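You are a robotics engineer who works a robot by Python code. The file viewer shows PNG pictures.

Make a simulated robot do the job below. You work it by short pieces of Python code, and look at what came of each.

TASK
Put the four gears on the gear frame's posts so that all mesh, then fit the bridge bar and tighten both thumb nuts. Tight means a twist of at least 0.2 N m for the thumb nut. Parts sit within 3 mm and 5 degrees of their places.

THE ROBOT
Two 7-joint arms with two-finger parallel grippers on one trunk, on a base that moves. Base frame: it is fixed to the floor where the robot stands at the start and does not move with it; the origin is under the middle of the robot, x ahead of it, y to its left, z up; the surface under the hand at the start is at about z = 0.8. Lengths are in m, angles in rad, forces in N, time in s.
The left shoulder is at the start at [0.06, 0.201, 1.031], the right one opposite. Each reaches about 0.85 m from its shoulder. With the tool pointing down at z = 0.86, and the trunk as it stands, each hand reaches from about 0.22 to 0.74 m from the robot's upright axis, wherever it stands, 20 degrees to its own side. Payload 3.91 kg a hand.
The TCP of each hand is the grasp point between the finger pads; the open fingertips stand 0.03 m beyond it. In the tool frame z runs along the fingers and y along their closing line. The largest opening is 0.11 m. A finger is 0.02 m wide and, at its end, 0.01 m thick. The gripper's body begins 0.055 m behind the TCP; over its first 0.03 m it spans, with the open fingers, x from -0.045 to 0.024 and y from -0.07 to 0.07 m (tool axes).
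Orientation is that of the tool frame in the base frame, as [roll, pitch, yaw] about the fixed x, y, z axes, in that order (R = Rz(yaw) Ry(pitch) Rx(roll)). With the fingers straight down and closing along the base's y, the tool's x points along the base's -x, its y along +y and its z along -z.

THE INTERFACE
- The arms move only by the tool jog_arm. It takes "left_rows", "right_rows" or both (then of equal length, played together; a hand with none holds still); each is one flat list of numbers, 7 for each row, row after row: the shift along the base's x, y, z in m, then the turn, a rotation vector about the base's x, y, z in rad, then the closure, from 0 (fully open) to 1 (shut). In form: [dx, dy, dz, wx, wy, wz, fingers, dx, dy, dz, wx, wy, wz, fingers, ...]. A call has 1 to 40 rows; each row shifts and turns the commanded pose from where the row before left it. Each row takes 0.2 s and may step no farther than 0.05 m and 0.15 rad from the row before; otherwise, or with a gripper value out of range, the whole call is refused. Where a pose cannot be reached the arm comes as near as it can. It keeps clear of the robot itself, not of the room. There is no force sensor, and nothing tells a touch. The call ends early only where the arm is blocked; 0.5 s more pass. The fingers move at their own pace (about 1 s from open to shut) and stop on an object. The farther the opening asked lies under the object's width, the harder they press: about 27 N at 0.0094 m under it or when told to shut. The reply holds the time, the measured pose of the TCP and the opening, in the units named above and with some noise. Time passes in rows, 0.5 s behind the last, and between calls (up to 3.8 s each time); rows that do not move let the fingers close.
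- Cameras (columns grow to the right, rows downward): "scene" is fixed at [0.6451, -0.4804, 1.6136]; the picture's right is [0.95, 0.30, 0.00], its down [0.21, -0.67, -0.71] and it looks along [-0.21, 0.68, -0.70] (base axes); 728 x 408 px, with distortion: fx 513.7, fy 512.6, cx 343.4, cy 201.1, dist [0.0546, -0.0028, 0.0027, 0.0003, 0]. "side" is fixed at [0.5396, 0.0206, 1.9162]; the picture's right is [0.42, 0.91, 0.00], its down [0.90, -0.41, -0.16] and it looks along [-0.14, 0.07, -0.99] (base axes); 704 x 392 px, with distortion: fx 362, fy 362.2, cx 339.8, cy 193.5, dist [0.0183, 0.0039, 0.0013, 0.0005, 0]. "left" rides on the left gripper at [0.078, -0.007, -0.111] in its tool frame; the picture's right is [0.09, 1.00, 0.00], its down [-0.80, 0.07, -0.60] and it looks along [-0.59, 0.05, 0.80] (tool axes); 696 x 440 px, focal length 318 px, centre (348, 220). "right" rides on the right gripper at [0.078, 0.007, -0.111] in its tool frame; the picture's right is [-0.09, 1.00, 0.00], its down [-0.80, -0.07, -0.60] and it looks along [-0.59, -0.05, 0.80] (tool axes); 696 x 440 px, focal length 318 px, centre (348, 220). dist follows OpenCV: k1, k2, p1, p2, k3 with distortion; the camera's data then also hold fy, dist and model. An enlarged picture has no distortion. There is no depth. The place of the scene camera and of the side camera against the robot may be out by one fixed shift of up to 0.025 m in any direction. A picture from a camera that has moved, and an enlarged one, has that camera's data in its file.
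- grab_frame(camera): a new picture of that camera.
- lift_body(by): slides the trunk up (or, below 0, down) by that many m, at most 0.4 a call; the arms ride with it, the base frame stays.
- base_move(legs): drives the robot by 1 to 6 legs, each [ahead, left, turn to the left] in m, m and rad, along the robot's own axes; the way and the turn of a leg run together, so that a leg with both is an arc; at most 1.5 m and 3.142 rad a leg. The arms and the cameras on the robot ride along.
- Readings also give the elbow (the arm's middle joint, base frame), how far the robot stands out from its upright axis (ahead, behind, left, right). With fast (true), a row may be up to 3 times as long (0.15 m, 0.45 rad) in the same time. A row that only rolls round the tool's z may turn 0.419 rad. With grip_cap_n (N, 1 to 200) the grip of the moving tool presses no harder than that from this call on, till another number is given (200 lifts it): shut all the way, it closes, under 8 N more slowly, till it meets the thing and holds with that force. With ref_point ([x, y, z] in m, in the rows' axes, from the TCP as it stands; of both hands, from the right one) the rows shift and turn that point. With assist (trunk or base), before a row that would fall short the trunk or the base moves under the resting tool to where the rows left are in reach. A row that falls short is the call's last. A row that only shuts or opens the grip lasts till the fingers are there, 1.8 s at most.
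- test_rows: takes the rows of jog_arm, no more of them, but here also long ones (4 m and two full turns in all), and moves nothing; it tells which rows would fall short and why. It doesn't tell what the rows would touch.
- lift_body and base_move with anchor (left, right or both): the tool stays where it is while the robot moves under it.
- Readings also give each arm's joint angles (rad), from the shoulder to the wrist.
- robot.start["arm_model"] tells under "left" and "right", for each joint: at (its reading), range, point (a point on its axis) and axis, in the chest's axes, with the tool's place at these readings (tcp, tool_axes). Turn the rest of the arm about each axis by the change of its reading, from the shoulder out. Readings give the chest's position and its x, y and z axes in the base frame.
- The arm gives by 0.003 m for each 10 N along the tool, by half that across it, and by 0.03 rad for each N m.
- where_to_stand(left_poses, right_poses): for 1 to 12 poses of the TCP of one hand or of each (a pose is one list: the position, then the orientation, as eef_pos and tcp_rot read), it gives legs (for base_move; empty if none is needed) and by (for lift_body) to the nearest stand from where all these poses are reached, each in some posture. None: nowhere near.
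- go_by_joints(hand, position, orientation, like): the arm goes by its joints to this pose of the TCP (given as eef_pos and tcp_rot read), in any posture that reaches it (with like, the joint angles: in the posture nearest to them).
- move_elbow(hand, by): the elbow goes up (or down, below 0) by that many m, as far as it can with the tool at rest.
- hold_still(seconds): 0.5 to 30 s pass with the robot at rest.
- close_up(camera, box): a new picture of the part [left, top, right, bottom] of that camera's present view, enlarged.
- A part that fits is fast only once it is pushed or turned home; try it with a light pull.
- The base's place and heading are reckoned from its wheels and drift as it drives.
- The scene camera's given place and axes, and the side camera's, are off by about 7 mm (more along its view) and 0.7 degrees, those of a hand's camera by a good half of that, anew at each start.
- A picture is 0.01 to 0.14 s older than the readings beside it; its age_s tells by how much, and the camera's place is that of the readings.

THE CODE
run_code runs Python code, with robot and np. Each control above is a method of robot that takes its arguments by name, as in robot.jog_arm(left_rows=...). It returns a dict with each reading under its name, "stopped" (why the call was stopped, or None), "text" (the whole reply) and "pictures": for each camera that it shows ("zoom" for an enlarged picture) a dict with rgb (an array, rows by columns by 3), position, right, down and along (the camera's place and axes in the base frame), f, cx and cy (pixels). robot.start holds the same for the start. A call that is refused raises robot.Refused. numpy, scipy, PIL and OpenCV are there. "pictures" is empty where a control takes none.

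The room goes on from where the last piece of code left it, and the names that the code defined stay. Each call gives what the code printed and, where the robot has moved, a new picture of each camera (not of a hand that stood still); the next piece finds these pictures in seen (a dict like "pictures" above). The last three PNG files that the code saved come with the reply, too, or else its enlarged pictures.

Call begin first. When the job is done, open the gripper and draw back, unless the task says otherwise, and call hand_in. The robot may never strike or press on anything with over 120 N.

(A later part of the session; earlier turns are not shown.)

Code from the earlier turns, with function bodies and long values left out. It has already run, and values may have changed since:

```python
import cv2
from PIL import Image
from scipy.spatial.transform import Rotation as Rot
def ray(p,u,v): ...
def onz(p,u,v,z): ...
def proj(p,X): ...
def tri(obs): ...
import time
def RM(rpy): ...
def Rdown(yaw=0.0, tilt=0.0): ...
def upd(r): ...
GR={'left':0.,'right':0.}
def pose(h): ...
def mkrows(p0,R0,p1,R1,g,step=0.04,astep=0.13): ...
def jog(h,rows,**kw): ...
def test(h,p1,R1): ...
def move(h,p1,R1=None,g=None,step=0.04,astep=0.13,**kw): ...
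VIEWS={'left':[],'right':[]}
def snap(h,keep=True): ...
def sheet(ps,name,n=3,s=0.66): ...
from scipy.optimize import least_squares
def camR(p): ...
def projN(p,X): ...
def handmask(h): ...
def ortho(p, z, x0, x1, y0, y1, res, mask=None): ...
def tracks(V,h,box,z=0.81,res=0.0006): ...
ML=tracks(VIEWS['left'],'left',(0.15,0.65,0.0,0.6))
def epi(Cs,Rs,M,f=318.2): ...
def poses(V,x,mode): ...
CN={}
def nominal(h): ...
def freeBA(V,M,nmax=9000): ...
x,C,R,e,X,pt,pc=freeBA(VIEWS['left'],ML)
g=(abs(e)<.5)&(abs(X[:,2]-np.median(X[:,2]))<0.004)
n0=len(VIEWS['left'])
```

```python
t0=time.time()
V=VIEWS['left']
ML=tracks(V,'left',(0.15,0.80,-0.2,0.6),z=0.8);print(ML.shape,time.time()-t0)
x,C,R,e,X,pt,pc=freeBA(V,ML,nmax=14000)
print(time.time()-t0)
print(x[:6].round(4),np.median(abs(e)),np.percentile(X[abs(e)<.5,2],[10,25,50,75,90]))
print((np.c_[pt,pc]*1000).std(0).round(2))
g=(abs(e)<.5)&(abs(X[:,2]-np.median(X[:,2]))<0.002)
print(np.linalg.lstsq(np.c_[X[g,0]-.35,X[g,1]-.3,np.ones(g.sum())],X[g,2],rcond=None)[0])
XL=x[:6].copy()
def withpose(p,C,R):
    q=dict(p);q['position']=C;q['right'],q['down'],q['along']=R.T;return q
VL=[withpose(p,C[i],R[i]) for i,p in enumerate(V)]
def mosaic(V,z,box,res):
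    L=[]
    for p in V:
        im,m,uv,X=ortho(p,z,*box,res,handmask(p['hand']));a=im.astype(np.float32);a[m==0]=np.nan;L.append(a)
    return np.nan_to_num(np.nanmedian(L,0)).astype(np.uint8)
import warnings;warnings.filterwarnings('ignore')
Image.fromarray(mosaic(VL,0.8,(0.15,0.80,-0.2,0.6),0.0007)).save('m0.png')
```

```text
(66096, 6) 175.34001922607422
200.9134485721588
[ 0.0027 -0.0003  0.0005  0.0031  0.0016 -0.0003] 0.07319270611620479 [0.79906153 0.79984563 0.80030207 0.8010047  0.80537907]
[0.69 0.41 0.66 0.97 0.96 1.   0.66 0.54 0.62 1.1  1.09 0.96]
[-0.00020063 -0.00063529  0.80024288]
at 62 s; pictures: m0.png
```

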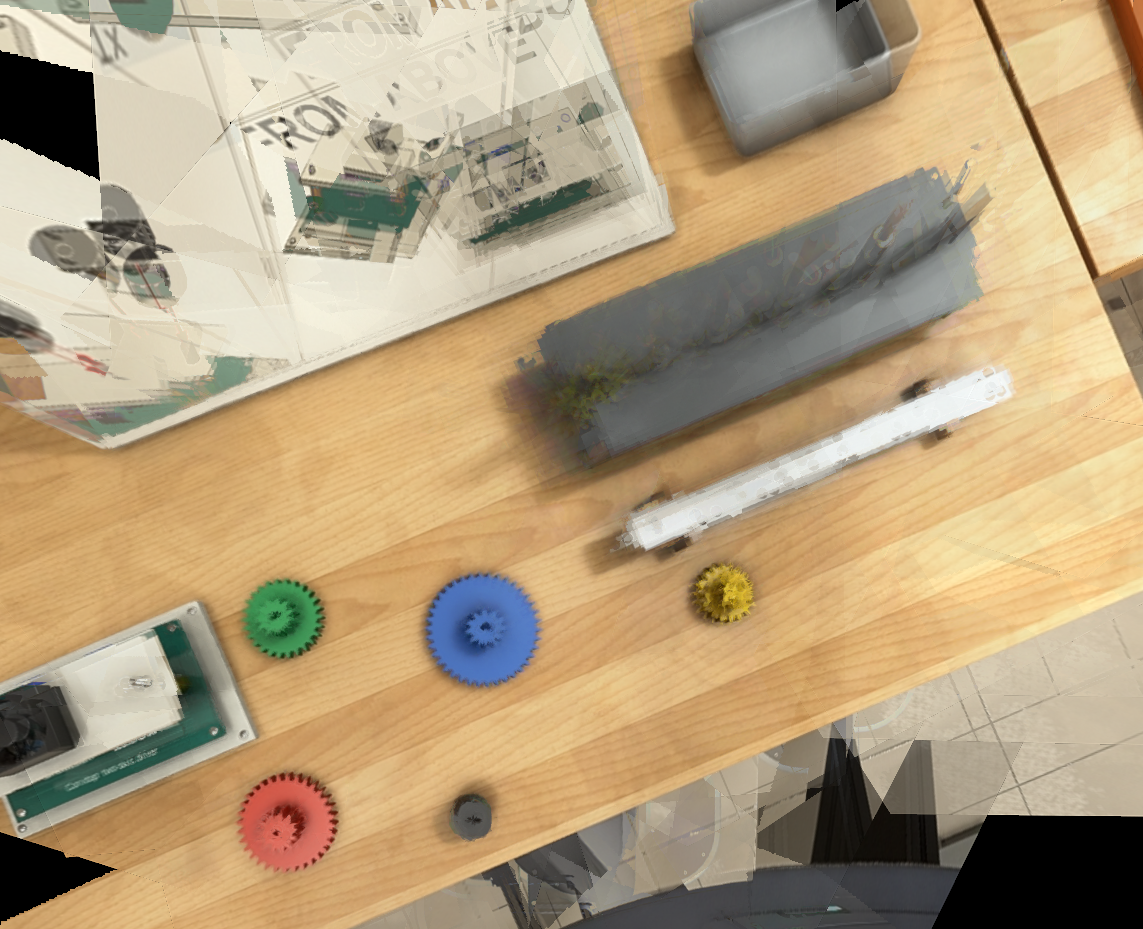

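```python
HM={h:handmask(h) for h in('left','right')}
def stack(V,c,z,half,res):
    L=[]
    for p in V:
        im,m,uv,X=ortho(p,z,c[0]-half,c[0]+half,c[1]-half,c[1]+half,res,p.get('mask',HM[p['hand']]))
        if (m>0).mean()>0.97:L.append(im.astype(np.float32))
    return L
def sweep(V,c,half,zs,res=0.0003):
    out=[]
    for z in zs:
        L=stack(V,c,z,half,res)
        if len(L)<2: out.append(0);continue
        G=np.array([l.mean(2) for l in L]);G=np.array([g-cv2.GaussianBlur(g,(0,0),5) for g in G]);G=G.reshape(len(G),-1);G/=np.linalg.norm(G,axis=1)[:,None]
        out.append(((G@G.T).sum()-len(G))/(len(G)*(len(G)-1)))
    return np.array(out)
def m2w(u,v):return np.array([0.80-v*0.0007,0.6-u*0.0007])
G0=dict(blue=m2w(483,629),green=m2w(284,618),red=m2w(288,821),yellow=m2w(723,592),nut1=m2w(472,816))
zs=np.arange(0.801,0.84,0.0005)
from scipy.signal import find_peaks
for n,c in G0.items():
    for half in (0.008,dict(blue=.04,green=.028,red=.035,yellow=.022,nut1=.014)[n]):
        s=sweep(VL,c,half,zs);pk=find_peaks(s)[0];print(n,c.round(4),half,[(zs[k].round(4),s[k].round(2)) for k in pk])
```

```text
blue [0.3597 0.2619] 0.008 [(np.float64(0.8185), np.float32(0.91)), (np.float64(0.837), np.float32(0.01))]
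blue [0.3597 0.2619] 0.04 [(np.float64(0.803), np.float32(0.25)), (np.float64(0.808), np.float32(0.36)), (np.float64(0.8135), np.float32(0.27)), (np.float64(0.818), np.float32(0.33)), (np.float64(0.8365), np.float32(0.01))]
green [0.3674 0.4012] 0.008 [(np.float64(0.818), np.float32(0.9)), (np.float64(0.838), np.float32(-0.01))]
green [0.3674 0.4012] 0.028 [(np.float64(0.8065), np.float32(0.46)), (np.float64(0.8175), np.float32(0.4)), (np.float64(0.838), np.float32(-0.04))]
red [0.2253 0.3984] 0.008 [(np.float64(0.818), np.float32(0.93)), (np.float64(0.839), np.float32(0.04))]
red [0.2253 0.3984] 0.035 [(np.float64(0.8065), np.float64(0.45))]
yellow [0.3856 0.0939] 0.008 [(np.float64(0.8065), np.float32(0.03)), (np.float64(0.809), np.float32(0.04)), (np.float64(0.8185), np.float32(0.91)), (np.float64(0.8275), np.float32(0.04)), (np.float64(0.829), np.float32(0.04)), (np.float64(0.837), np.float32(-0.0))]
yellow [0.3856 0.0939] 0.022 [(np.float64(0.8025), np.float32(0.11)), (np.float64(0.807), np.float32(0.36)), (np.float64(0.8125), np.float32(0.14)), (np.float64(0.818), np.float32(0.41)), (np.float64(0.8225), np.float32(0.1)), (np.float64(0.828), np.float32(-0.02)), (np.float64(0.8315), np.float32(-0.03)), (np.float64(0.8375), np.float32(-0.0))]
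nut1 [0.2288 0.2696] 0.008 [(np.float64(0.816), np.float32(0.87)), (np.float64(0.8345), np.float32(-0.02))]
nut1 [0.2288 0.2696] 0.014 [(np.float64(0.803), np.float32(0.08)), (np.float64(0.808), np.float32(0.16)), (np.float64(0.8155), np.float32(0.67)), (np.float64(0.8235), np.float32(0.03)), (np.float64(0.829), np.float32(-0.01)), (np.float64(0.8325), np.float32(-0.04)), (np.float64(0.8345), np.float32(-0.04))]
at 62 s; pictures: none, as the robot has not moved
```

```python
rows=[]
res=0.00025
for z in(0.8082,0.8183):
    rows.append(np.hstack([np.median(stack(VL,G0[n],z,0.043,res) or [np.zeros((344,344,3))],0).astype(np.uint8)[:344,:344] if n!='red' else mosaic(VL,z,(G0[n][0]-.043,G0[n][0]+.043,G0[n][1]-.043,G0[n][1]+.043),res)[:344,:344] for n in('blue','red','green','yellow')]))
Image.fromarray(np.vstack(rows)).save('g.png')
def polar(p,c,z,rs,na=720):
    a=np.arange(na)*2*np.pi/na
    X=np.stack([c[0]+rs[:,None]*np.cos(a),c[1]+rs[:,None]*np.sin(a),np.full((len(rs),na),z)],-1)
    uv=projN(p,X)[0].astype(np.float32)
    m=cv2.remap(p.get('mask',HM.get(p.get('hand'),np.full(p['rgb'].shape[:2],255,np.uint8))),uv[...,0],uv[...,1],cv2.INTER_NEAREST)
    return cv2.remap(p['rgb'].astype(np.float32),uv[...,0],uv[...,1],cv2.INTER_LINEAR),m
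for n,rw in dict(blue=.038,red=.033,green=.026,yellow=.020).items():
    for z,rs in((0.8082,np.arange(rw-.006,rw+.006,.0005)),(0.8183,np.arange(.006,.017,.0005))):
        L=[]
        for p in VL:
            im,m=polar(p,G0[n],z,rs);im[m==0]=np.nan;L.append(im)
        im=np.nanmedian(L,0);F=np.sqrt((abs(np.fft.rfft(im,axis=1))**2).sum(2))/720;F[:,:7]=0
        k=F.sum(0).argmax();print(n,z,'teeth',k,'radii with teeth',rs[F[:,k]>0.5*F[:,k].max()][[0,-1]].round(4))
```

```text
blue 0.8082 teeth 38 radii with teeth [0.036  0.0395]
blue 0.8183 teeth 12 radii with teeth [0.01   0.0135]
red 0.8082 teeth 34 radii with teeth [0.031  0.0355]
red 0.8183 teeth 14 radii with teeth [0.0115 0.015 ]
green 0.8082 teeth 27 radii with teeth [0.025 0.029]
green 0.8183 teeth 13 radii with teeth [0.011  0.0145]
yellow 0.8082 teeth 20 radii with teeth [0.018  0.0215]
yellow 0.8183 teeth 12 radii with teeth [0.01   0.0135]
at 62 s; pictures: g.png
```

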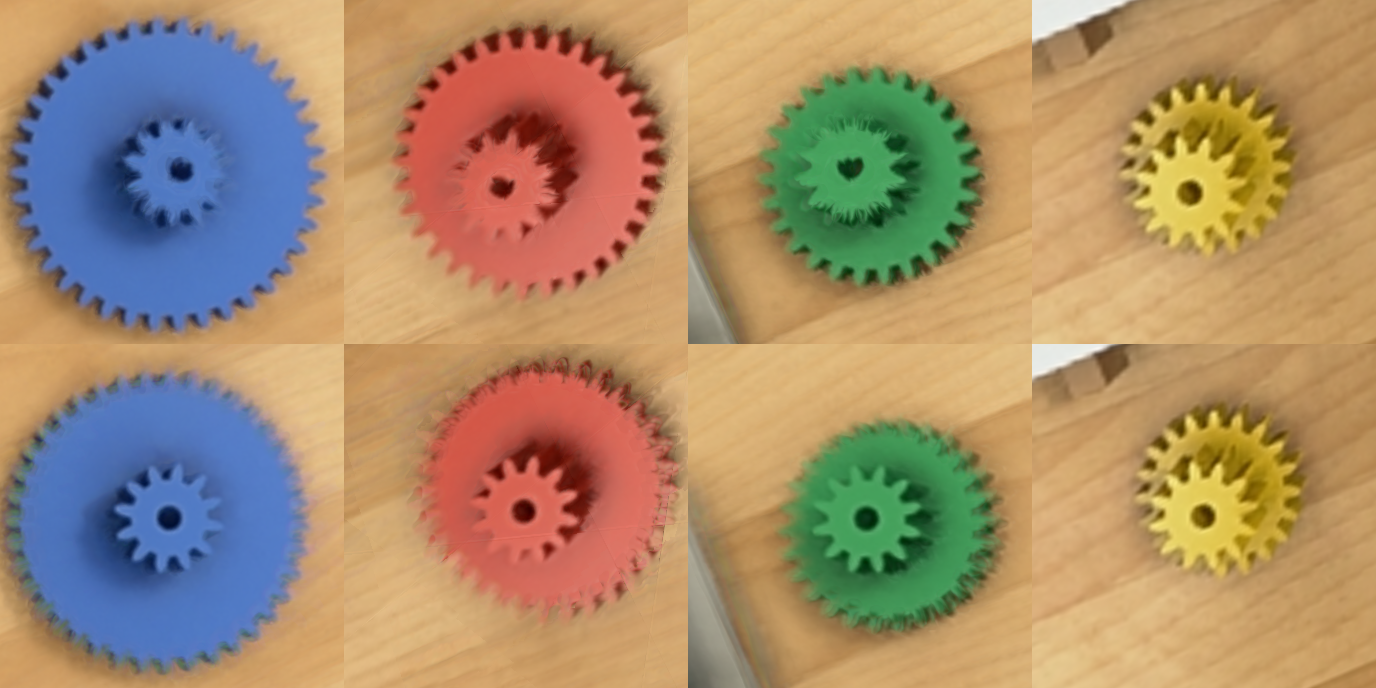

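```python
def darkcenter(im,c,half,res,r=0.0042):
    g=im.astype(np.float32).max(2);gs=cv2.GaussianBlur(g,(0,0),0.0015/res)
    i,j=np.unravel_index(gs.argmin(),gs.shape)
    I,J=np.mgrid[:g.shape[0],:g.shape[1]]
    for _ in range(4):
        d=np.hypot(I-i,J-j)*res;bg=np.median(g[(d>r)&(d<r+.001)]);lo=np.percentile(g[d<.002],70)
        w=np.clip((bg-g)/(bg-lo)*2-0.5,0,1)*(d<r);i,j=(w*I).sum()/w.sum(),(w*J).sum()/w.sum()
    return np.array([c[0]+half-i*res,c[1]+half-j*res]),2*np.sqrt(w.sum()/np.pi)*res
GC={}
for n,c in G0.items():
    z=0.816 if n=='nut1' else 0.8183
    L=stack(VL,c,z,0.01,0.0001);GC[n],d=darkcenter(np.median(L,0),c,0.01,0.0001);print(n,GC[n].round(4),'bore',round(d,4),len(L))
def teeth(V,c,z,rs,N=None):
    L=[]
    for p in V:
        im,m=polar(p,c,z,rs);im[m==0]=np.nan;L.append(im)
    im=np.nanmedian(L,0);F=np.sqrt((abs(np.fft.rfft(im,axis=1))**2).sum(2))/720;F[:,:7]=0
    k=F.sum(0).argmax();return k,rs[F[:,k]>0.4*F[:,k].max()][[0,-1]].round(4)
for n,rw in dict(blue=.038,red=.033,green=.026,yellow=.020).items():
    print(n,teeth(VL,GC[n],.8082,np.arange(rw-.006,rw+.006,.00025)),teeth(VL,GC[n],.8183,np.arange(.006,.017,.00025)))
VF=VL[13:]
Image.fromarray(np.vstack([cv2.resize(VF[i]['rgb'][:260],None,fx=2,fy=2,interpolation=cv2.INTER_CUBIC) for i in(0,2)])).save('a.png')
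Image.fromarray(np.vstack([cv2.resize(VF[i]['rgb'][:260],None,fx=2,fy=2,interpolation=cv2.INTER_CUBIC) for i in(4,8)])).save('b.png')
```

```text
blue [0.3593 0.2627] bore 0.006 13
green [0.3668 0.3996] bore 0.0059 10
red [0.2266 0.3965] bore 0.0059 4
yellow [0.3856 0.0942] bore 0.0059 7
nut1 [0.2335 0.2705] bore 0.0067 6
blue (np.int64(38), array([0.0353, 0.0395])) (np.int64(12), array([0.0095, 0.0133]))
red (np.int64(32), array([0.0295, 0.0338])) (np.int64(12), array([0.0098, 0.0133]))
green (np.int64(26), array([0.0235, 0.0278])) (np.int64(12), array([0.0095, 0.0135]))
yellow (np.int64(20), array([0.0178, 0.0218])) (np.int64(12), array([0.0098, 0.0135]))
at 62 s; pictures: a.png, b.png
```

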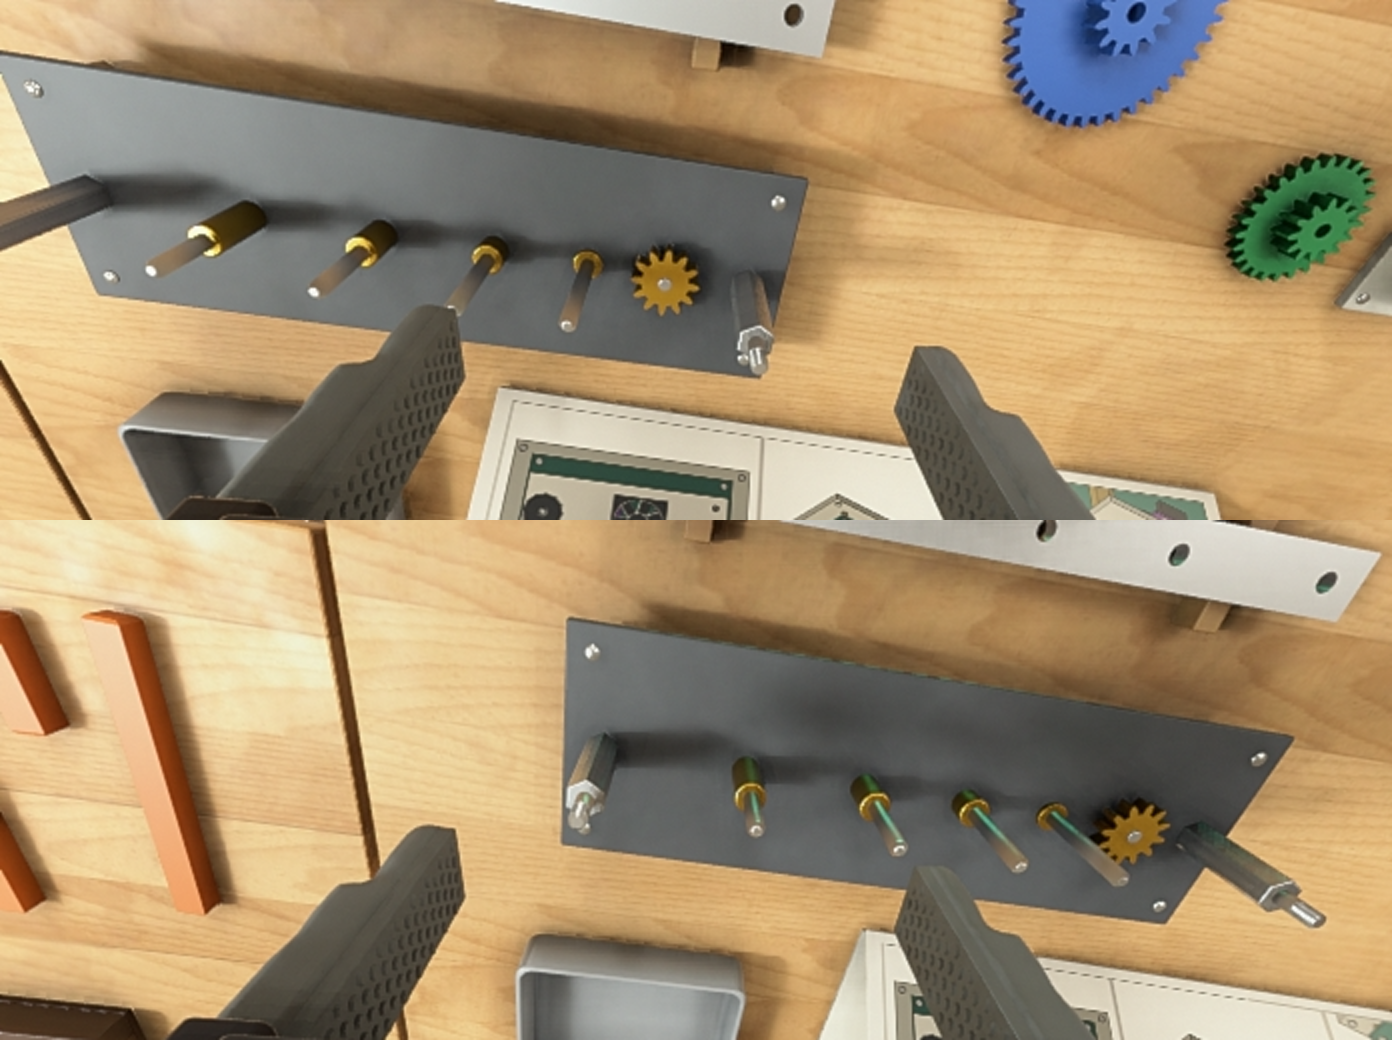

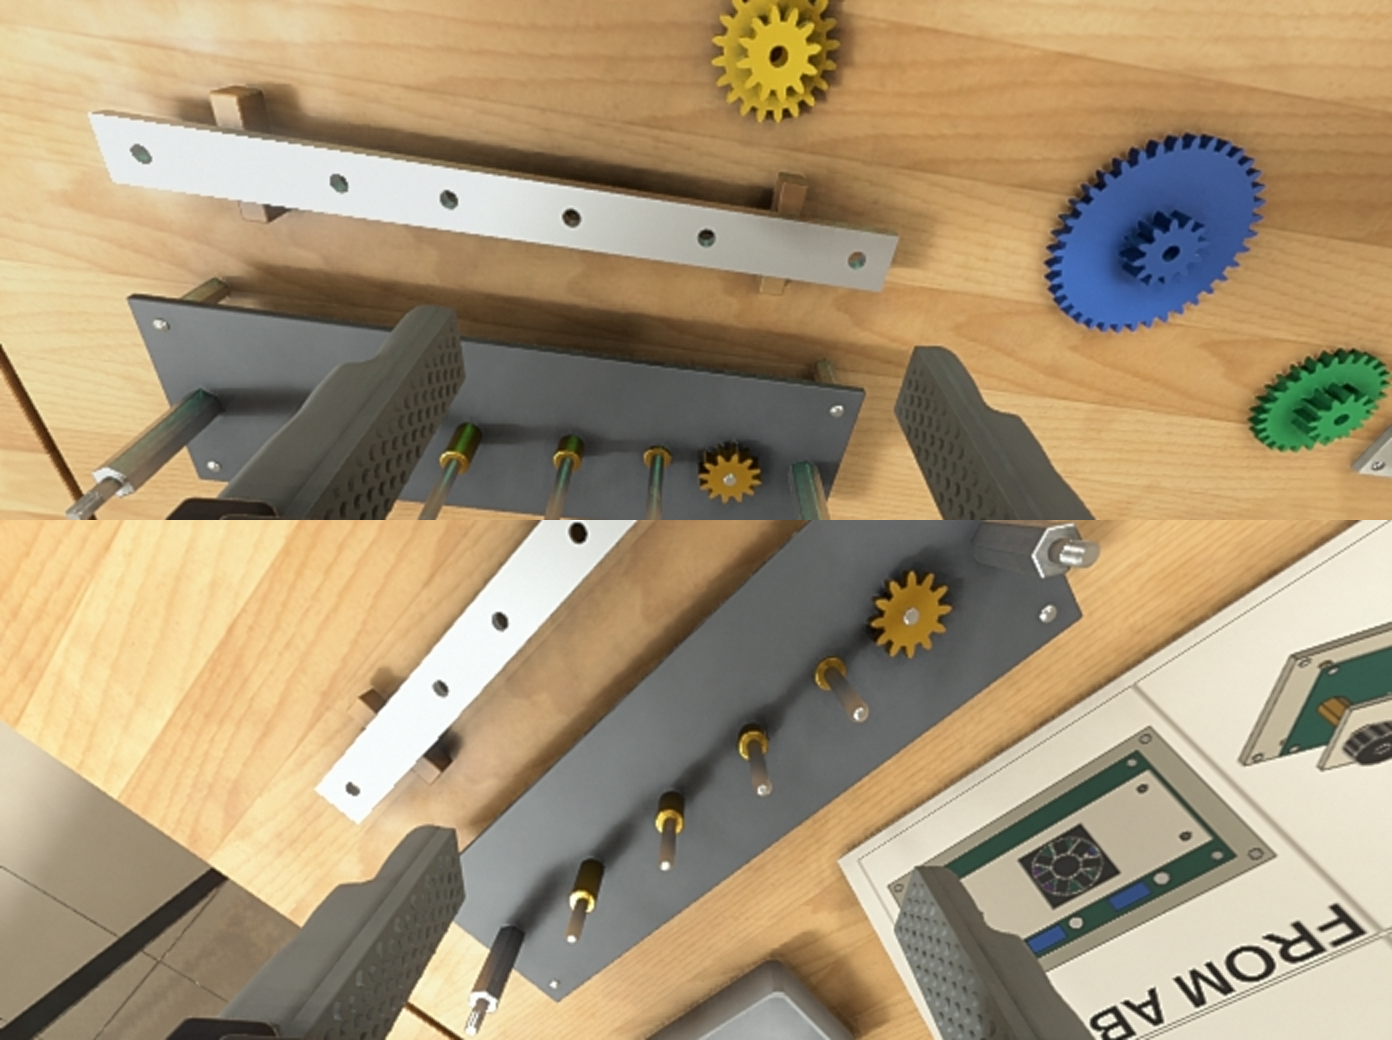

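```python
def o2(i,u,v):
    if v>520:v-=520
    return (VF[i],(u+.5)/2-.5,(v+.5)/2-.5)
F={
'pinion':[o2(0,665,284),o2(2,1133,836),o2(4,729,479),o2(8,911,616)],
'tip1':[o2(0,568,325),o2(2,1122,880),o2(8,860,714)],
'tip2':[o2(2,1020,865),o2(8,764,789)],
'tip3':[o2(0,315,292),o2(2,899,848),o2(8,666,865)],
'tip4':[o2(0,151,270),o2(2,756,830),o2(8,571,938)],
'col1':[o2(0,587,266),o2(2,1051,817),o2(8,830,675)],
'col2':[o2(0,486,260),o2(2,973,810),o2(8,753,745)],
'col3':[o2(0,362,252),o2(2,874,804),o2(8,670,820)],
'col4':[o2(0,204,241),o2(2,751,797),o2(8,582,899)],
'pilA':[o2(0,754,345),o2(2,1283,899),o2(8,1058,551)],
'stA':[o2(0,758,368),o2(2,1319,920),o2(8,1090,553)],
'pilB':[o2(2,585,797),o2(4,112,483),o2(8,483,1002)],
'stB':[o2(2,578,822),o2(4,76,511),o2(8,471,1028)],
'plate1':[o2(0,808,179),o2(2,1293,737),o2(4,865,390)],
'plate2':[o2(2,568,619),o2(4,128,296)],
'plate3':[o2(0,99,294),o2(2,562,845),o2(4,199,478),o2(8,558,1001)],
'plate4':[o2(2,1165,922),o2(8,1082,616),o2(0,759,377)],
'barh1':[o2(0,793,14),o2(2,1326,582),o2(4,856,260)],
'barh2':[o2(2,1179,554),o2(4,706,238)],
'barh3':[o2(2,1046,529),o2(4,571,217),o2(8,578,533)],
'barh4':[o2(4,448,199),o2(8,500,621)],
'barh5':[o2(4,339,183),o2(8,440,688)],
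'barh6':[o2(4,141,153),o2(8,352,789)],
'barc1':[o2(4,90,113),o2(8,316,789)],
'barc2':[o2(4,112,182),o2(8,360,825)],
'barc3':[o2(4,898,237),o2(2,1380,554)],
'barc4':[o2(4,883,291),o2(2,1339,621),o2(0,823,57)],
}
P={}
for n,o in F.items():
    P[n],r_=tri(o);print(n,P[n].round(4),np.abs(r_).max())
seq=['pilA','pinion','tip1','tip2','tip3','tip4','pilB']
print([round(np.linalg.norm((P[a]-P[b])[:2])*1000,1) for a,b in zip(seq,seq[1:])])
seq=['barh%d'%i for i in range(6,0,-1)]
print([round(np.linalg.norm((P[a]-P[b])[:2])*1000,1) for a,b in zip(seq,seq[1:])])
```

```text
pinion [0.5245 0.1649 0.8471] 0.2
tip1 [0.537  0.1358 0.893 ] 0.7
tip2 [0.5519 0.1008 0.8925] 0.5
tip3 [0.569  0.0599 0.8932] 0.7
tip4 [0.5883 0.0139 0.8938] 0.2
col1 [0.5373 0.1352 0.8388] 0.4
col2 [0.5517 0.1    0.8471] 1.0
col3 [0.5688 0.06   0.8555] 0.9
col4 [0.5879 0.0142 0.8661] 0.8
pilA [0.5111 0.1954 0.8903] 0.3
stA [0.5107 0.1958 0.9061] 1.1
pilB [ 0.6105 -0.0391  0.8889] 1.1
stB [ 0.611  -0.0393  0.9047] 1.2
plate1 [0.4637 0.1932 0.8342] 0.3
plate2 [ 0.5762 -0.0707  0.8353] 0.3
plate3 [ 0.6582 -0.0357  0.8356] 0.9
plate4 [0.5455 0.2274 0.8355] 0.7
barh1 [0.4241 0.1578 0.8244] 0.3
barh2 [0.4468 0.1047 0.8244] 0.2
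barh3 [0.4664 0.0586 0.824 ] 0.2
barh4 [0.4836 0.0182 0.824 ] 0.1
barh5 [ 0.4982 -0.0165  0.8248] 0.1
barh6 [ 0.5245 -0.0778  0.8236] 0.1
barc1 [ 0.5197 -0.0937  0.8231] 0.1
barc2 [ 0.5409 -0.0857  0.823 ] 0.6
barc3 [0.4093 0.1658 0.8239] 0.0
barc4 [0.4285 0.1749 0.8244] 0.3
[np.float64(33.3), np.float64(31.7), np.float64(38.0), np.float64(44.3), np.float64(49.9), np.float64(57.4)]
[np.float64(66.7), np.float64(37.6), np.float64(44.0), np.float64(50.0), np.float64(57.9)]
at 62 s; pictures: none, as the robot has not moved
```

```python
BOX=(0.10,0.95,-0.25,0.62);RES=0.0005;ZT=0.8002
def woodmask(p):
    a=cv2.GaussianBlur(p['rgb'],(0,0),0.7).astype(np.float32)+1
    gr=a[...,1]/a[...,0];br=a[...,2]/a[...,0]
    m=(gr>0.60)&(gr<0.93)&(br>0.26)&(br<0.76)&(a[...,0]>85)&((gr-br)<0.40)&((gr-br)>0.12)
    m=(m*255).astype(np.uint8)&p.get('mask',HM[p['hand']])
    m=cv2.morphologyEx(m,cv2.MORPH_OPEN,np.ones((7,7),np.uint8))
    return cv2.erode(m,np.ones((5,5),np.uint8),borderValue=0)
def hp(im,m,s1=1.0,s2=6):
    g=np.log(im.astype(np.float32)[...,1]*.5+im.astype(np.float32)[...,2]*.5+5);w=(m>0).astype(np.float32)
    f=lambda s:cv2.GaussianBlur(g*w,(0,0),s)/(cv2.GaussianBlur(w,(0,0),s)+1e-4)
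    return (f(s1)-f(s2))*w
def buildmap(V):
    L=[];W=[]
    for p in V:
        im,m,uv,X=ortho(p,ZT,*BOX,RES,woodmask(p))
        d=np.linalg.norm(X-p['position'],axis=2);cs=(p['position'][2]-ZT)/d
        m[(d/np.sqrt(cs))>0.5]=0
        h=hp(im,m);h[m==0]=np.nan;L.append(h);W.append((cs/d**2)**2)
    L=np.array(L);W=np.array(W,np.float32);med=np.nanmedian(L,0)
    w=np.nan_to_num(W/(1+((L-med)/0.012)**2)**2);M=np.nansum(np.nan_to_num(L)*w,0)/(w.sum(0)+1e-9)
    return M.astype(np.float32),np.isfinite(L).sum(0)
MAP,MCNT=buildmap(VL)
MOUNT={'left':XL}
def prior(p):
    a=poses([p],MOUNT[p['hand']],'cam');b=poses([p],MOUNT[p['hand']],'tcp')
    return (a[0][0]+b[0][0])/2,Rot.from_matrix([a[1][0],b[1][0]]).mean().as_matrix()
def localize(p,init=None,sig=(0.001,0.002),verbose=False):
    C0,R0=init if init is not None else prior(p)
    C,R=C0.copy(),R0.copy();wm=woodmask(p)
    for it,s in enumerate((4,4,2.5,1.5,0,0,0)):
        q=withpose(p,C,R)
        i0=max(0,int((BOX[1]-C[0]-.33)/RES));i1=min(MAP.shape[0],int((BOX[1]-C[0]+.33)/RES));j0=max(0,int((BOX[3]-C[1]-.33)/RES));j1=min(MAP.shape[1],int((BOX[3]-C[1]+.33)/RES))
        im,m,uv,X=ortho(q,ZT,BOX[1]-(i1-.5)*RES,BOX[1]-i0*RES,BOX[3]-(j1-.5)*RES,BOX[3]-j0*RES,RES,wm)
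        A=hp(im,m);B=MAP[i0:i1,j0:j1];ok=(m>0)&(MCNT[i0:i1,j0:j1]>=1)
        if s:A=cv2.GaussianBlur(A,(0,0),s);B=cv2.GaussianBlur(B,(0,0),s)
        ok=cv2.erode(ok.astype(np.uint8),np.ones((5,5),np.uint8))>0
        w=ok.astype(np.float32);bl=lambda a:cv2.blur(a*w,(41,41))
        aa,bb,ab=bl(A*A),bl(B*B),bl(A*B);ncc=ab/np.sqrt(aa*bb+1e-14)
        A=A*np.clip(np.sqrt(bb/(aa+1e-12)),.5,2)
        gi,gj=np.gradient((A+B)/2);ok[1::2]=False;ok[:,1::2]=False
        d=X[ok]-C;ok2=np.linalg.norm(d,axis=1)<0.42;d=d[ok2]
        g=np.c_[-gi[ok][ok2]/RES,-gj[ok][ok2]/RES];r=(A-B)[ok][ok2]
        g3=np.c_[g,-(g*d[:,:2]).sum(1)/d[:,2]]
        J=np.c_[g3,np.cross(d,g3)]
        sc=1.48*np.median(abs(r));ww=1/(1+(r/(2*sc))**2)*np.clip(ncc[ok][ok2],0,1)**2/(1+bb[ok][ok2]/np.median(bb[ok][ok2])/4)/sc**2/(12*(1+s))
        Wp=np.diag([1/sig[0]**2]*3+[1/sig[1]**2]*3);e0=np.r_[C0-C,Rot.from_matrix(R0@R.T).as_rotvec()]
        H=(J*ww[:,None]).T@J+Wp;dx=np.linalg.solve(H,(J*ww[:,None]).T@r+Wp@e0)
        C=C+dx[:3];R=Rot.from_rotvec(dx[3:]).as_matrix()@R
        if verbose:print(s,(dx*1000).round(2),len(r),np.median(ncc[ok]).round(2))
    q=withpose(p,C,R);q['ncc']=float(np.median(ncc[ok]));q['npx']=len(r);q['sd']=np.sqrt(np.diag(np.linalg.inv(H)))*1000;q['dprior']=np.r_[C-C0,Rot.from_matrix(R@R0.T).as_rotvec()]*1000
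    return q
t0=time.time()
q=localize(V[14],verbose=True);print(time.time()-t0)
VL2=[]
for i in range(len(V)):
    q=localize(V[i]);VL2.append(q);print(i,((q['position']-VL[i]['position'])*1000).round(2),(Rot.from_matrix(camR(q)@camR(VL[i]).T).as_rotvec()*1000).round(2),round(q['ncc'],2),q['npx'],q['sd'].round(2))
Image.fromarray(np.clip(128+MAP*2000,0,255).astype(np.uint8)).resize((1160,1133)).save('map.png')
```

```text
4 [ 0.35 -0.13  0.49  0.3  -0.62  0.48] 45556 0.86
4 [ 0.32 -0.04  0.18  0.11  0.54  0.17] 45502 0.95
2.5 [ 0.14 -0.01  0.12  0.17  0.27  0.06] 45461 0.96
1.5 [0.03 0.02 0.06 0.04 0.05 0.01] 45439 0.97
0 [-0.01  0.02  0.02 -0.02 -0.01 -0.01] 45432 0.96
0 [-0.01  0.01  0.    0.   -0.04 -0.01] 45425 0.96
0 [-0.01 -0.   -0.    0.01 -0.02 -0.  ] 45424 0.96
1.8327832221984863
0 [-0.1   0.05 -0.02] [-0.15 -0.33 -0.11] 0.98 68967 [0.03 0.02 0.02 0.06 0.11 0.04]
1 [-0.03 -0.04  0.03] [ 0.1  -0.07  0.01] 0.99 75083 [0.04 0.02 0.01 0.04 0.12 0.02]
2 [-0.22  0.04 -0.12] [-0.   -0.83 -0.08] 0.98 58224 [0.03 0.03 0.03 0.12 0.1  0.04]
3 [-0.09 -0.01 -0.04] [ 0.04 -0.32  0.04] 0.99 66170 [0.02 0.02 0.01 0.08 0.05 0.03]
4 [ 0.01 -0.11 -0.02] [0.26 0.01 0.03] 0.99 50661 [0.02 0.03 0.01 0.1  0.07 0.04]
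5 [ 0.2 -0.1  0. ] [0.35 0.55 0.45] 0.99 62176 [0.02 0.02 0.01 0.06 0.08 0.03]
6 [-0.07  0.06  0.05] [-0.19 -0.12 -0.23] 0.99 63479 [0.03 0.05 0.02 0.14 0.08 0.03]
7 [ 0.12 -0.08  0.14] [0.28 0.63 0.18] 0.99 67511 [0.02 0.01 0.01 0.04 0.08 0.03]
8 [ 0.15 -0.08  0.04] [0.3  0.54 0.08] 0.99 56276 [0.03 0.03 0.01 0.1  0.08 0.04]
9 [-0.11 -0.09 -0.02] [ 0.32 -0.38  0.1 ] 0.99 60525 [0.02 0.03 0.01 0.1  0.07 0.04]
10 [ 0.15 -0.18 -0.01] [ 0.61  0.37 -0.2 ] 0.99 65078 [0.04 0.03 0.03 0.1  0.12 0.04]
11 [ 0.45 -0.2   0.05] [0.64 1.3  0.06] 0.99 63973 [0.04 0.04 0.01 0.11 0.1  0.04]
12 [-0.13  0.04 -0.06] [-0.08 -0.39 -0.04] 0.98 66943 [0.05 0.05 0.03 0.11 0.17 0.05]
13 [ 0.33 -0.05  0.02] [0.15 1.05 0.14] 0.96 47982 [0.06 0.06 0.04 0.18 0.2  0.06]
14 [ 0.06 -0.11 -0.09] [0.33 0.13 0.1 ] 0.96 45424 [0.06 0.06 0.04 0.16 0.19 0.06]
15 [ 0.03 -0.12  0.05] [0.23 0.15 0.25] 0.97 49872 [0.03 0.03 0.02 0.08 0.11 0.03]
16 [ 0.05 -0.08  0.02] [ 0.13  0.26 -0.03] 0.98 56987 [0.05 0.04 0.02 0.1  0.17 0.03]
17 [ 0.04 -0.29 -0.19] [0.93 0.08 0.09] 0.97 52953 [0.05 0.04 0.03 0.11 0.19 0.04]
18 [-0.03 -0.13 -0.07] [ 0.41 -0.11  0.14] 0.97 52514 [0.03 0.05 0.02 0.14 0.08 0.05]
19 [ 0.18  0.15 -0.05] [-0.17  0.41  0.46] 0.97 49006 [0.04 0.04 0.02 0.11 0.11 0.06]
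20 [0.08 0.09 0.04] [-0.56 -0.11  0.23] 0.98 51651 [0.02 0.04 0.01 0.1  0.06 0.05]
21 [0.15 0.32 0.06] [-0.64  0.49 -0.19] 0.97 43117 [0.04 0.04 0.02 0.11 0.13 0.05]
22 [ 0.32 -0.09  0.05] [ 0.44  0.92 -0.23] 0.97 42033 [0.04 0.04 0.02 0.14 0.09 0.06]
23 [0.09 0.   0.03] [0.15 0.31 0.16] 0.98 58004 [0.02 0.02 0.01 0.07 0.06 0.03]
24 [-0.21  0.01 -0.05] [ 0.06 -0.39  0.52] 0.99 42312 [0.04 0.05 0.02 0.15 0.1  0.06]
at 62 s; pictures: map.png
```

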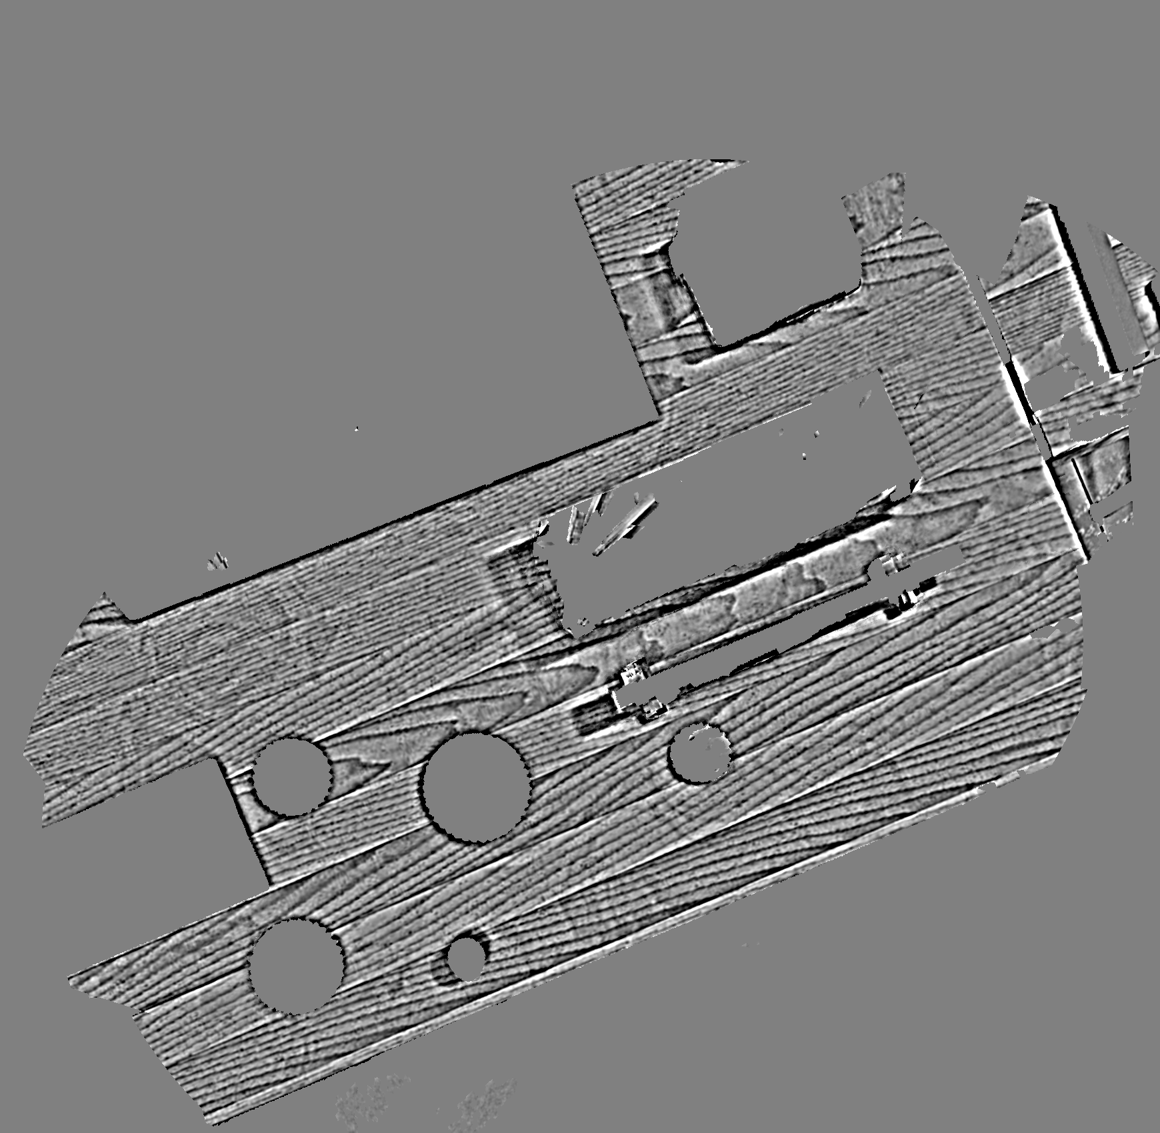

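```python
def w2m(xy):return np.array([(BOX[3]-xy[1])/RES,(BOX[1]-xy[0])/RES])
def cleanmap():
    global MCNT
    keep=np.zeros(MAP.shape,np.uint8)
    k=1.5
    cv2.fillPoly(keep,[(np.array([(0,830),(20,740),(130,630),(665,425),(580,185),(900,150),(965,275),(1075,558),(1075,735),(215,1115),(60,980)])*k).astype(np.int32)],1)
    for poly in([(525,525),(885,360),(935,490),(575,650)],[(605,675),(625,655),(890,545),(965,540),(975,570),(925,615),(660,725),(620,720)],[(650,230),(690,170),(840,170),(875,295),(715,360)]):
        cv2.fillPoly(keep,[(np.array(poly)*k).astype(np.int32)],0)
    for n,rr in dict(blue=.046,red=.04,green=.034,yellow=.028,nut1=.02).items():
        cv2.circle(keep,tuple(w2m(GC[n]).astype(int).tolist()),int(rr/RES),0,-1)
    MCNT=MCNT*keep
for it in range(2):
    MAP,MCNT=buildmap(VL2);cleanmap()
    VL2=[localize(V[i],init=(VL2[i]['position'],camR(VL2[i]))) for i in range(len(V))]
MAP,MCNT=buildmap(VL2);cleanmap()
def refit_mount(Vraw,Vloc):
    def f(x):
        o=[]
        for mode in('cam','tcp'):
            Cm,Rm=poses(Vraw,x,mode)
            o.append(np.c_[(np.array([q['position'] for q in Vloc])-Cm)/.0006,Rot.from_matrix(np.array([camR(q) for q in Vloc])@Rm.transpose(0,2,1)).as_rotvec()/.001])
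        return np.ravel(o)
    s=least_squares(f,np.zeros(6),x_scale=.001);return s.x,np.std(s.fun)
MOUNT['left'],sd=refit_mount(V,VL2);print(MOUNT['left'].round(5),sd)
def tool_of(q):
    h=q['hand'];x=MOUNT[h];Rc=camR(q)@Rot.from_rotvec(x[3:]).as_matrix().T;Rt=Rc@CN[h][1].T
    return q['position']-Rc@x[:3]-Rt@CN[h][0],Rt
LOG=[]
def look(h,quiet=False,**kw):
    p=snap(h,keep=False);q=localize(p,**kw);q['raw']=p;q['vp'],q['vR']=tool_of(q);LOG.append(q)
    if not quiet:print('  look',h,q['vp'].round(4),'yaw %.4f'%yawof(q['vR']),'z-axis',q['vR'][:2,2].round(4),'ncc %.2f'%q['ncc'],q['npx'],'sd',q['sd'][:3].round(2),'dprior',q['dprior'].round(1))
    return q
def yawof(R):return np.arctan2(-R[1,0],-R[0,0])
def zoom(q,X,half=35):
    u,v=projN(q,X)[0] if len(X)==3 else X
    hw=half*696/440
    box=[int(max(0,u-hw)),int(max(0,v-half)),int(min(696,u+hw)),int(min(440,v+half))]
    z=dict(robot.close_up(camera=q['hand'],box=box)['pictures']['zoom'])
    z=withpose(z,q['position'],camR(q));z['hand']=q['hand'];z['mask']=np.full(z['rgb'].shape[:2],255,np.uint8);z['box']=box
    return z
UF=np.array([0.390,-0.921,0]);UF/=np.linalg.norm(UF);NF=np.array([-UF[1],UF[0],0]);YN=np.arctan2(NF[1],NF[0]);print(YN)
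ZV=[]
for name in('tip1','tip4'):
  for yaw in(YN-np.pi/2,YN):
    move('left',[*P[name][:2],0.955],Rdown(yaw));q=look('left')
    z=zoom(q,P[name],37);ZV.append((name,z));print({k:z[k] for k in('f','cx','cy','box')},projN(z,P[name])[0])
sheet([z for n,z in ZV],'z.png',2,1.0)
```

```text
[ 0.00276 -0.00025  0.00055  0.0032   0.00157 -0.00041] 1.0533904648947872
0.400559399054629
left at [0.5395 0.1329 0.9554] err mm [ 2.5 -2.9  0.4] rot err [ 0.     0.002 -0.007] w 0.1101
  look left [0.5387 0.1332 0.9564] yaw -1.1757 z-axis [-0.002   0.0013] ncc 0.98 27284 sd [0.07 0.06 0.04] dprior [-0.8  0.   0.2 -0.2  0.3  1.1]
{'f': 1891.8, 'cx': 386.6, 'cy': 654.1, 'box': [283, 110, 400, 184]} [353.33590814 223.2776854 ]
left at [0.5338 0.1396 0.9579] err mm [-3.2  3.8  2.9] rot err [ 0.008 -0.002  0.004] w 0.1101
  look left [0.534  0.1382 0.9578] yaw 0.4019 z-axis [0.0013 0.0095] ncc 0.97 45285 sd [0.07 0.05 0.05] dprior [ 0.1 -0.8 -0.1  2.1 -1.3 -1.6]
{'f': 1891.8, 'cx': 422.3, 'cy': 618.4, 'box': [277, 116, 394, 190]} [351.54982598 220.42952927]
left at [0.5882 0.0134 0.9539] err mm [-0.1 -0.5 -1.1] rot err [0.008 0.001 0.004] w 0.1101
  look left [0.5888 0.0125 0.955 ] yaw -1.1670 z-axis [-0.0039  0.0056] ncc 0.98 45004 sd [0.03 0.03 0.01] dprior [ 1.  -0.7  0.2 -1.4  2.  -0.5]
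{'f': 1891.8, 'cx': 380.7, 'cy': 624.3, 'box': [284, 115, 401, 189]} [352.9271001  221.10111535]
left at [0.5891 0.0138 0.9564] err mm [ 0.8 -0.1  1.4] rot err [ 0.003 -0.005 -0.002] w 0.1101
  look left [0.5886 0.0126 0.9563] yaw 0.3957 z-axis [0.0074 0.0033] ncc 0.95 30869 sd [0.08 0.09 0.07] dprior [-0.5 -0.9 -0.6  0.6  0.2 -1.7]
{'f': 1891.8, 'cx': 368.8, 'cy': 624.3, 'box': [286, 115, 403, 189]} [351.15922975 224.49282631]
at 75 s; pictures: scene, left, side, z.png
```

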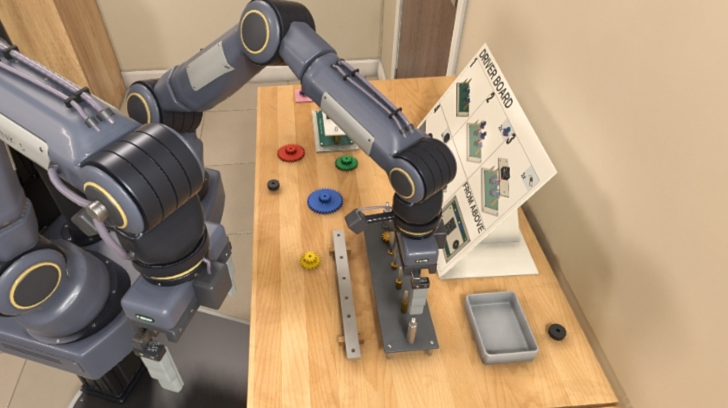

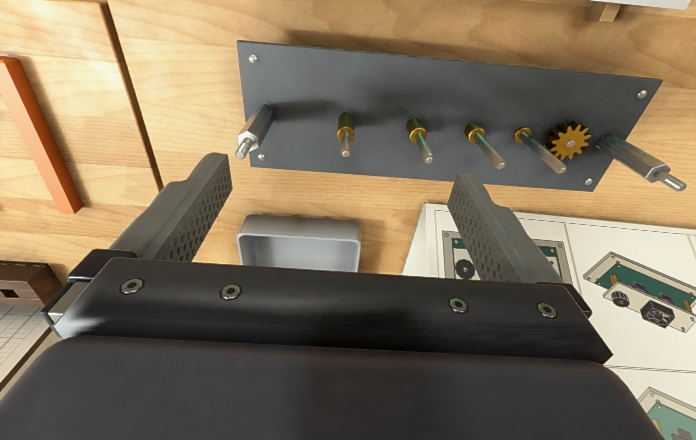

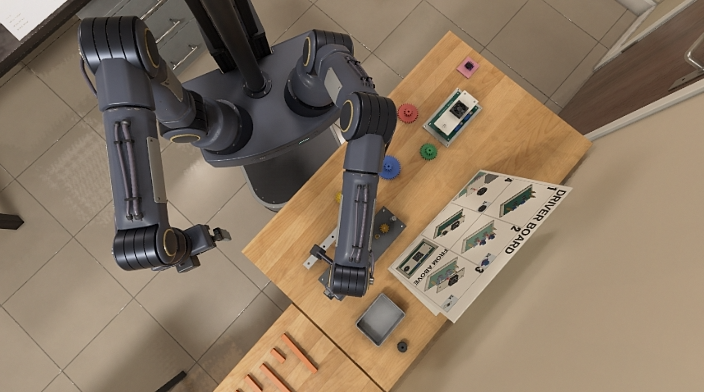

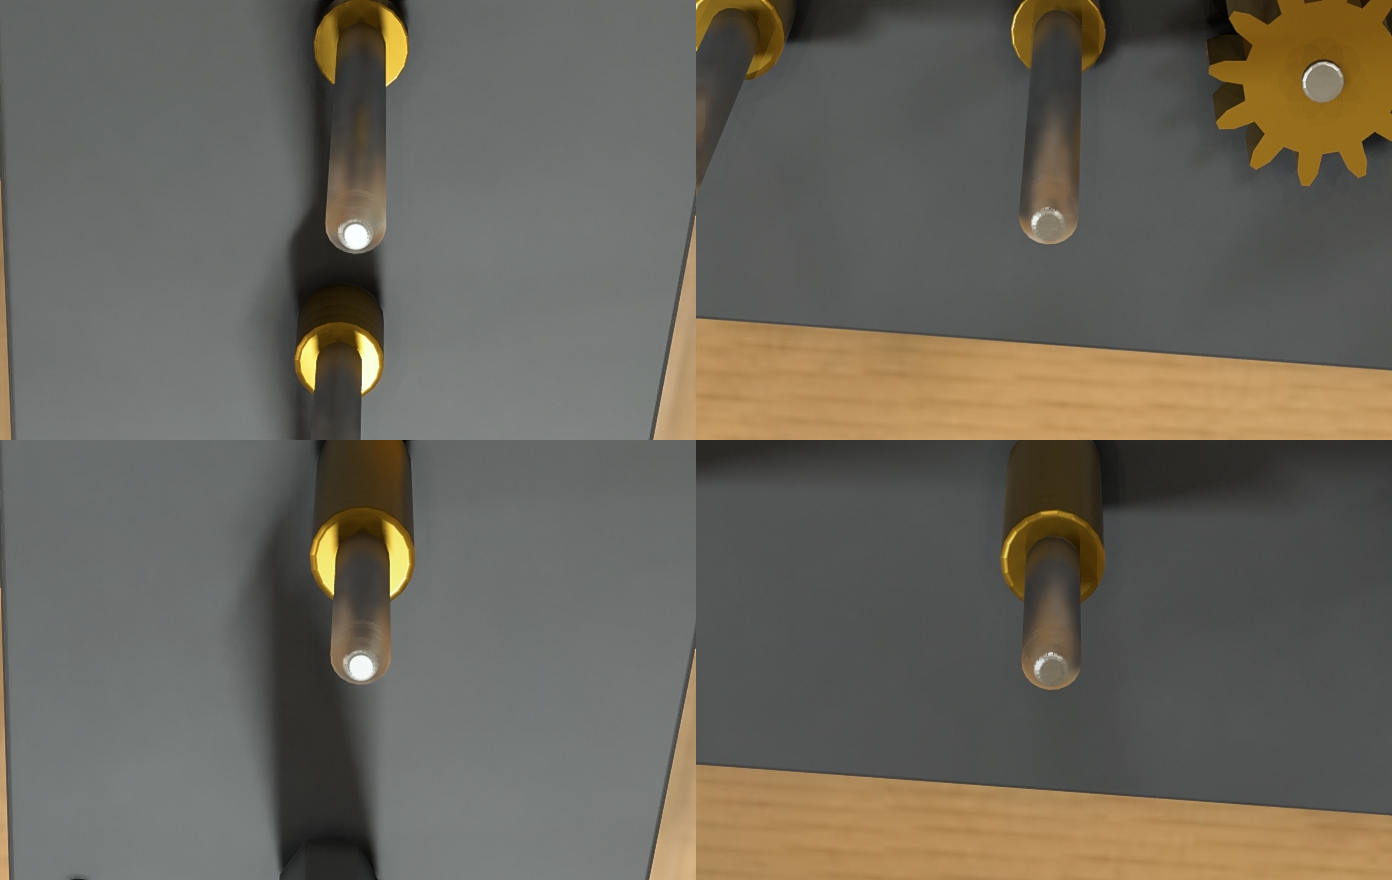

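```python
def fixz(z):
    s=z['f']/318.2;z['cx']+=.5*s-.5;z['cy']+=.5*s-.5;return z
_zoom=zoom
def zoom(q,X,half=37):return fixz(_zoom(q,X,half))
for n,z in ZV:fixz(z)
t1=tri([(ZV[0][1],355.5,236),(ZV[1][1],351,225)]);t4=tri([(ZV[2][1],360.5,227.5),(ZV[3][1],354,230)])
c1=tri([(ZV[0][1],361.5,44),(ZV[1][1],363,34)]);c4=tri([(ZV[2][1],362.5,119),(ZV[3][1],357,121)])
print(t1,t4,c1,c4,np.linalg.norm((t1[0]-t4[0])[:2]))
UF=t4[0]-t1[0];UF[2]=0;UF/=np.linalg.norm(UF);NF=np.array([-UF[1],UF[0],0]);YN=np.arctan2(NF[1],NF[0]);print(UF,YN)
mid=(t1[0]+t4[0])/2;O=mid-UF*(0.032+0.066);O[2]=0
POST={k:O+UF*d for k,d in dict(A=-0.034,p0=0,p1=.032,p2=.070,p3=.114,p4=.164,B=.222).items()}
print({k:v.round(4) for k,v in POST.items()})
print(onz(ZV[1][1],1323-696,81,0.848))
def colmask(im,name):
    a=im.astype(np.float32)+3;r,g,b=a[...,0],a[...,1],a[...,2]
    return dict(blue=(b-r)/(b+r),green=(g-r)/(g+r),red=(r-g)/(r+g),yellow=(g-b)/(g+b),orange=(r-b)/(r+b))[name]
def phase(V,c,z,N,name):
    # direction of one tooth, from the top face's brightness & colour
    rs=np.arange(N*0.001-0.0008,N*0.001+0.0014,0.0002);L=[]
    for p in V:
        im,m=polar(p,c,z,rs);im[m==0]=np.nan;L.append(im)
    im=np.nanmedian(L,0);a=np.arange(720)*2*np.pi/720
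    ch=dict(blue=im[...,2]-im[...,0],green=im[...,1]-im[...,0],red=im[...,0]-im[...,1],yellow=im[...,1]-im[...,2],orange=im[...,0]-im[...,2])[name]
    s=np.nanmean(ch,0);s=np.nan_to_num(s-np.nanmean(s));F=(s*np.exp(1j*N*a)).mean();return np.angle(F)/N,abs(F)
NT=dict(yellow=20,green=26,red=32,blue=38)
for n in NT:
    print(n,'wheel',np.round(phase(VL2,GC[n],.8082,NT[n],n),4),'pinion',np.round(phase(VL2,GC[n],.8183,12,n),4))
for q in LOG:print('drive',np.round(phase([q],POST['p0'],.847,12,'orange'),4))
print('drive',np.round(phase(VL2[13:],POST['p0'],.847,12,'orange'),4))
```

```text
(array([0.53705457, 0.1353274 , 0.89408417]), [array([-1.2, -1.6]), array([-1.4,  1.4])]) (array([0.58866456, 0.0139909 , 0.89411354]), [array([-1.4, -1.7]), array([-1.5,  1.6])]) (array([0.53692705, 0.13569368, 0.83878987]), [array([0.2, 0.3]), array([ 0.3, -0.2])]) (array([0.58857097, 0.01414776, 0.86605078]), [array([-0.8, -1. ]), array([-0.9,  0.9])]) 0.1318565041671308
[ 0.3914103  -0.92021627  0.        ] 0.4021636664455737
{'A': array([0.5112, 0.1961, 0.    ]), 'p0': array([0.5245, 0.1648, 0.    ]), 'p1': array([0.537 , 0.1354, 0.    ]), 'p2': array([0.5519, 0.1004, 0.    ]), 'p3': array([0.5691, 0.0599, 0.    ]), 'p4': array([0.5887, 0.0139, 0.    ]), 'B': array([ 0.6114, -0.0394,  0.    ])}
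[0.52424715 0.16489808 0.848     ]
yellow wheel [0.0544 9.3501] pinion [0.2014 7.4989]
green wheel [-0.085   8.9002] pinion [0.2485 4.3048]
red wheel [-0.0316  6.5244] pinion [-0.1973  3.9051]
blue wheel [ 0.0712 23.6373] pinion [-0.1724  7.4762]
drive [-0.1212 25.4786]
drive [-0.1237 19.4157]
drive [0. 0.]
drive [-0.1226 17.9122]
drive [-0.1222 16.9129]
at 75 s; pictures: none, as the robot has not moved
```

```python
def rel(h,dp,w=(0,0,0),g=None,step=0.04,astep=0.13,**kw):
    if g is None:g=GR[h]
    dp=np.array(dp,float);w=np.array(w,float)
    n=int(max(1,np.ceil(np.linalg.norm(dp)/step),np.ceil(np.linalg.norm(w)/astep)))
    return jog(h,[list(dp/n)+list(w/n)+[g]]*n,**kw)
def servo(h,p1,R1,tol=0.0003,atol=0.003,n=4,q=None,quiet=False):
    for i in range(n+1):
        if q is None or i>0:q=look(h,quiet=True)
        dp=np.array(p1)-q['vp'];w=Rot.from_matrix(R1@q['vR'].T).as_rotvec()
        if not quiet:print('  servo',i,'err mm',(-dp*1000).round(2),'mrad',(-w*1000).round(1),'ncc %.2f'%q['ncc'],q['sd'][:3].round(2))
        if (np.linalg.norm(dp)<tol and np.linalg.norm(w)<atol) or i==n:break
        rel(h,dp,w)
    return q
def wfor(width):return 1-width/0.11
move('left',[*GC['yellow'],0.96],Rdown(-1.17),g=wfor(0.045))
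move('left',[*GC['yellow'],0.875],Rdown(-1.17))
q=servo('left',[*GC['yellow'],0.875],Rdown(-1.17),n=5)
z=zoom(q,[*GC['yellow'],0.815],60)
```

```text
left at [0.3865 0.0947 0.9592] err mm [ 0.9  0.5 -0.8] rot err [-0.004  0.003 -0.002] w 0.0451
left at [0.384  0.0928 0.8754] err mm [-1.6 -1.4  0.4] rot err [ 0.001 -0.    -0.003] w 0.0451
  servo 0 err mm [-1.84 -1.28  0.76] mrad [-0.2 -0.1  0.5] ncc 0.93 [0.06 0.12 0.04]
  servo 1 err mm [ 0.41  0.97 -0.53] mrad [-0.  -0.1  0.5] ncc 0.90 [0.07 0.13 0.05]
  servo 2 err mm [ 0.63 -0.34 -0.14] mrad [ 0.  -0.   0.5] ncc 0.89 [0.07 0.13 0.05]
  servo 3 err mm [0.13 0.12 0.65] mrad [-0.3 -0.   0.6] ncc 0.90 [0.06 0.13 0.05]
  servo 4 err mm [ 0.03 -0.19 -0.01] mrad [-0.1  0.1  0.4] ncc 0.89 [0.07 0.13 0.05]
at 84 s; pictures: scene, left, side, 127_zoom.png
```

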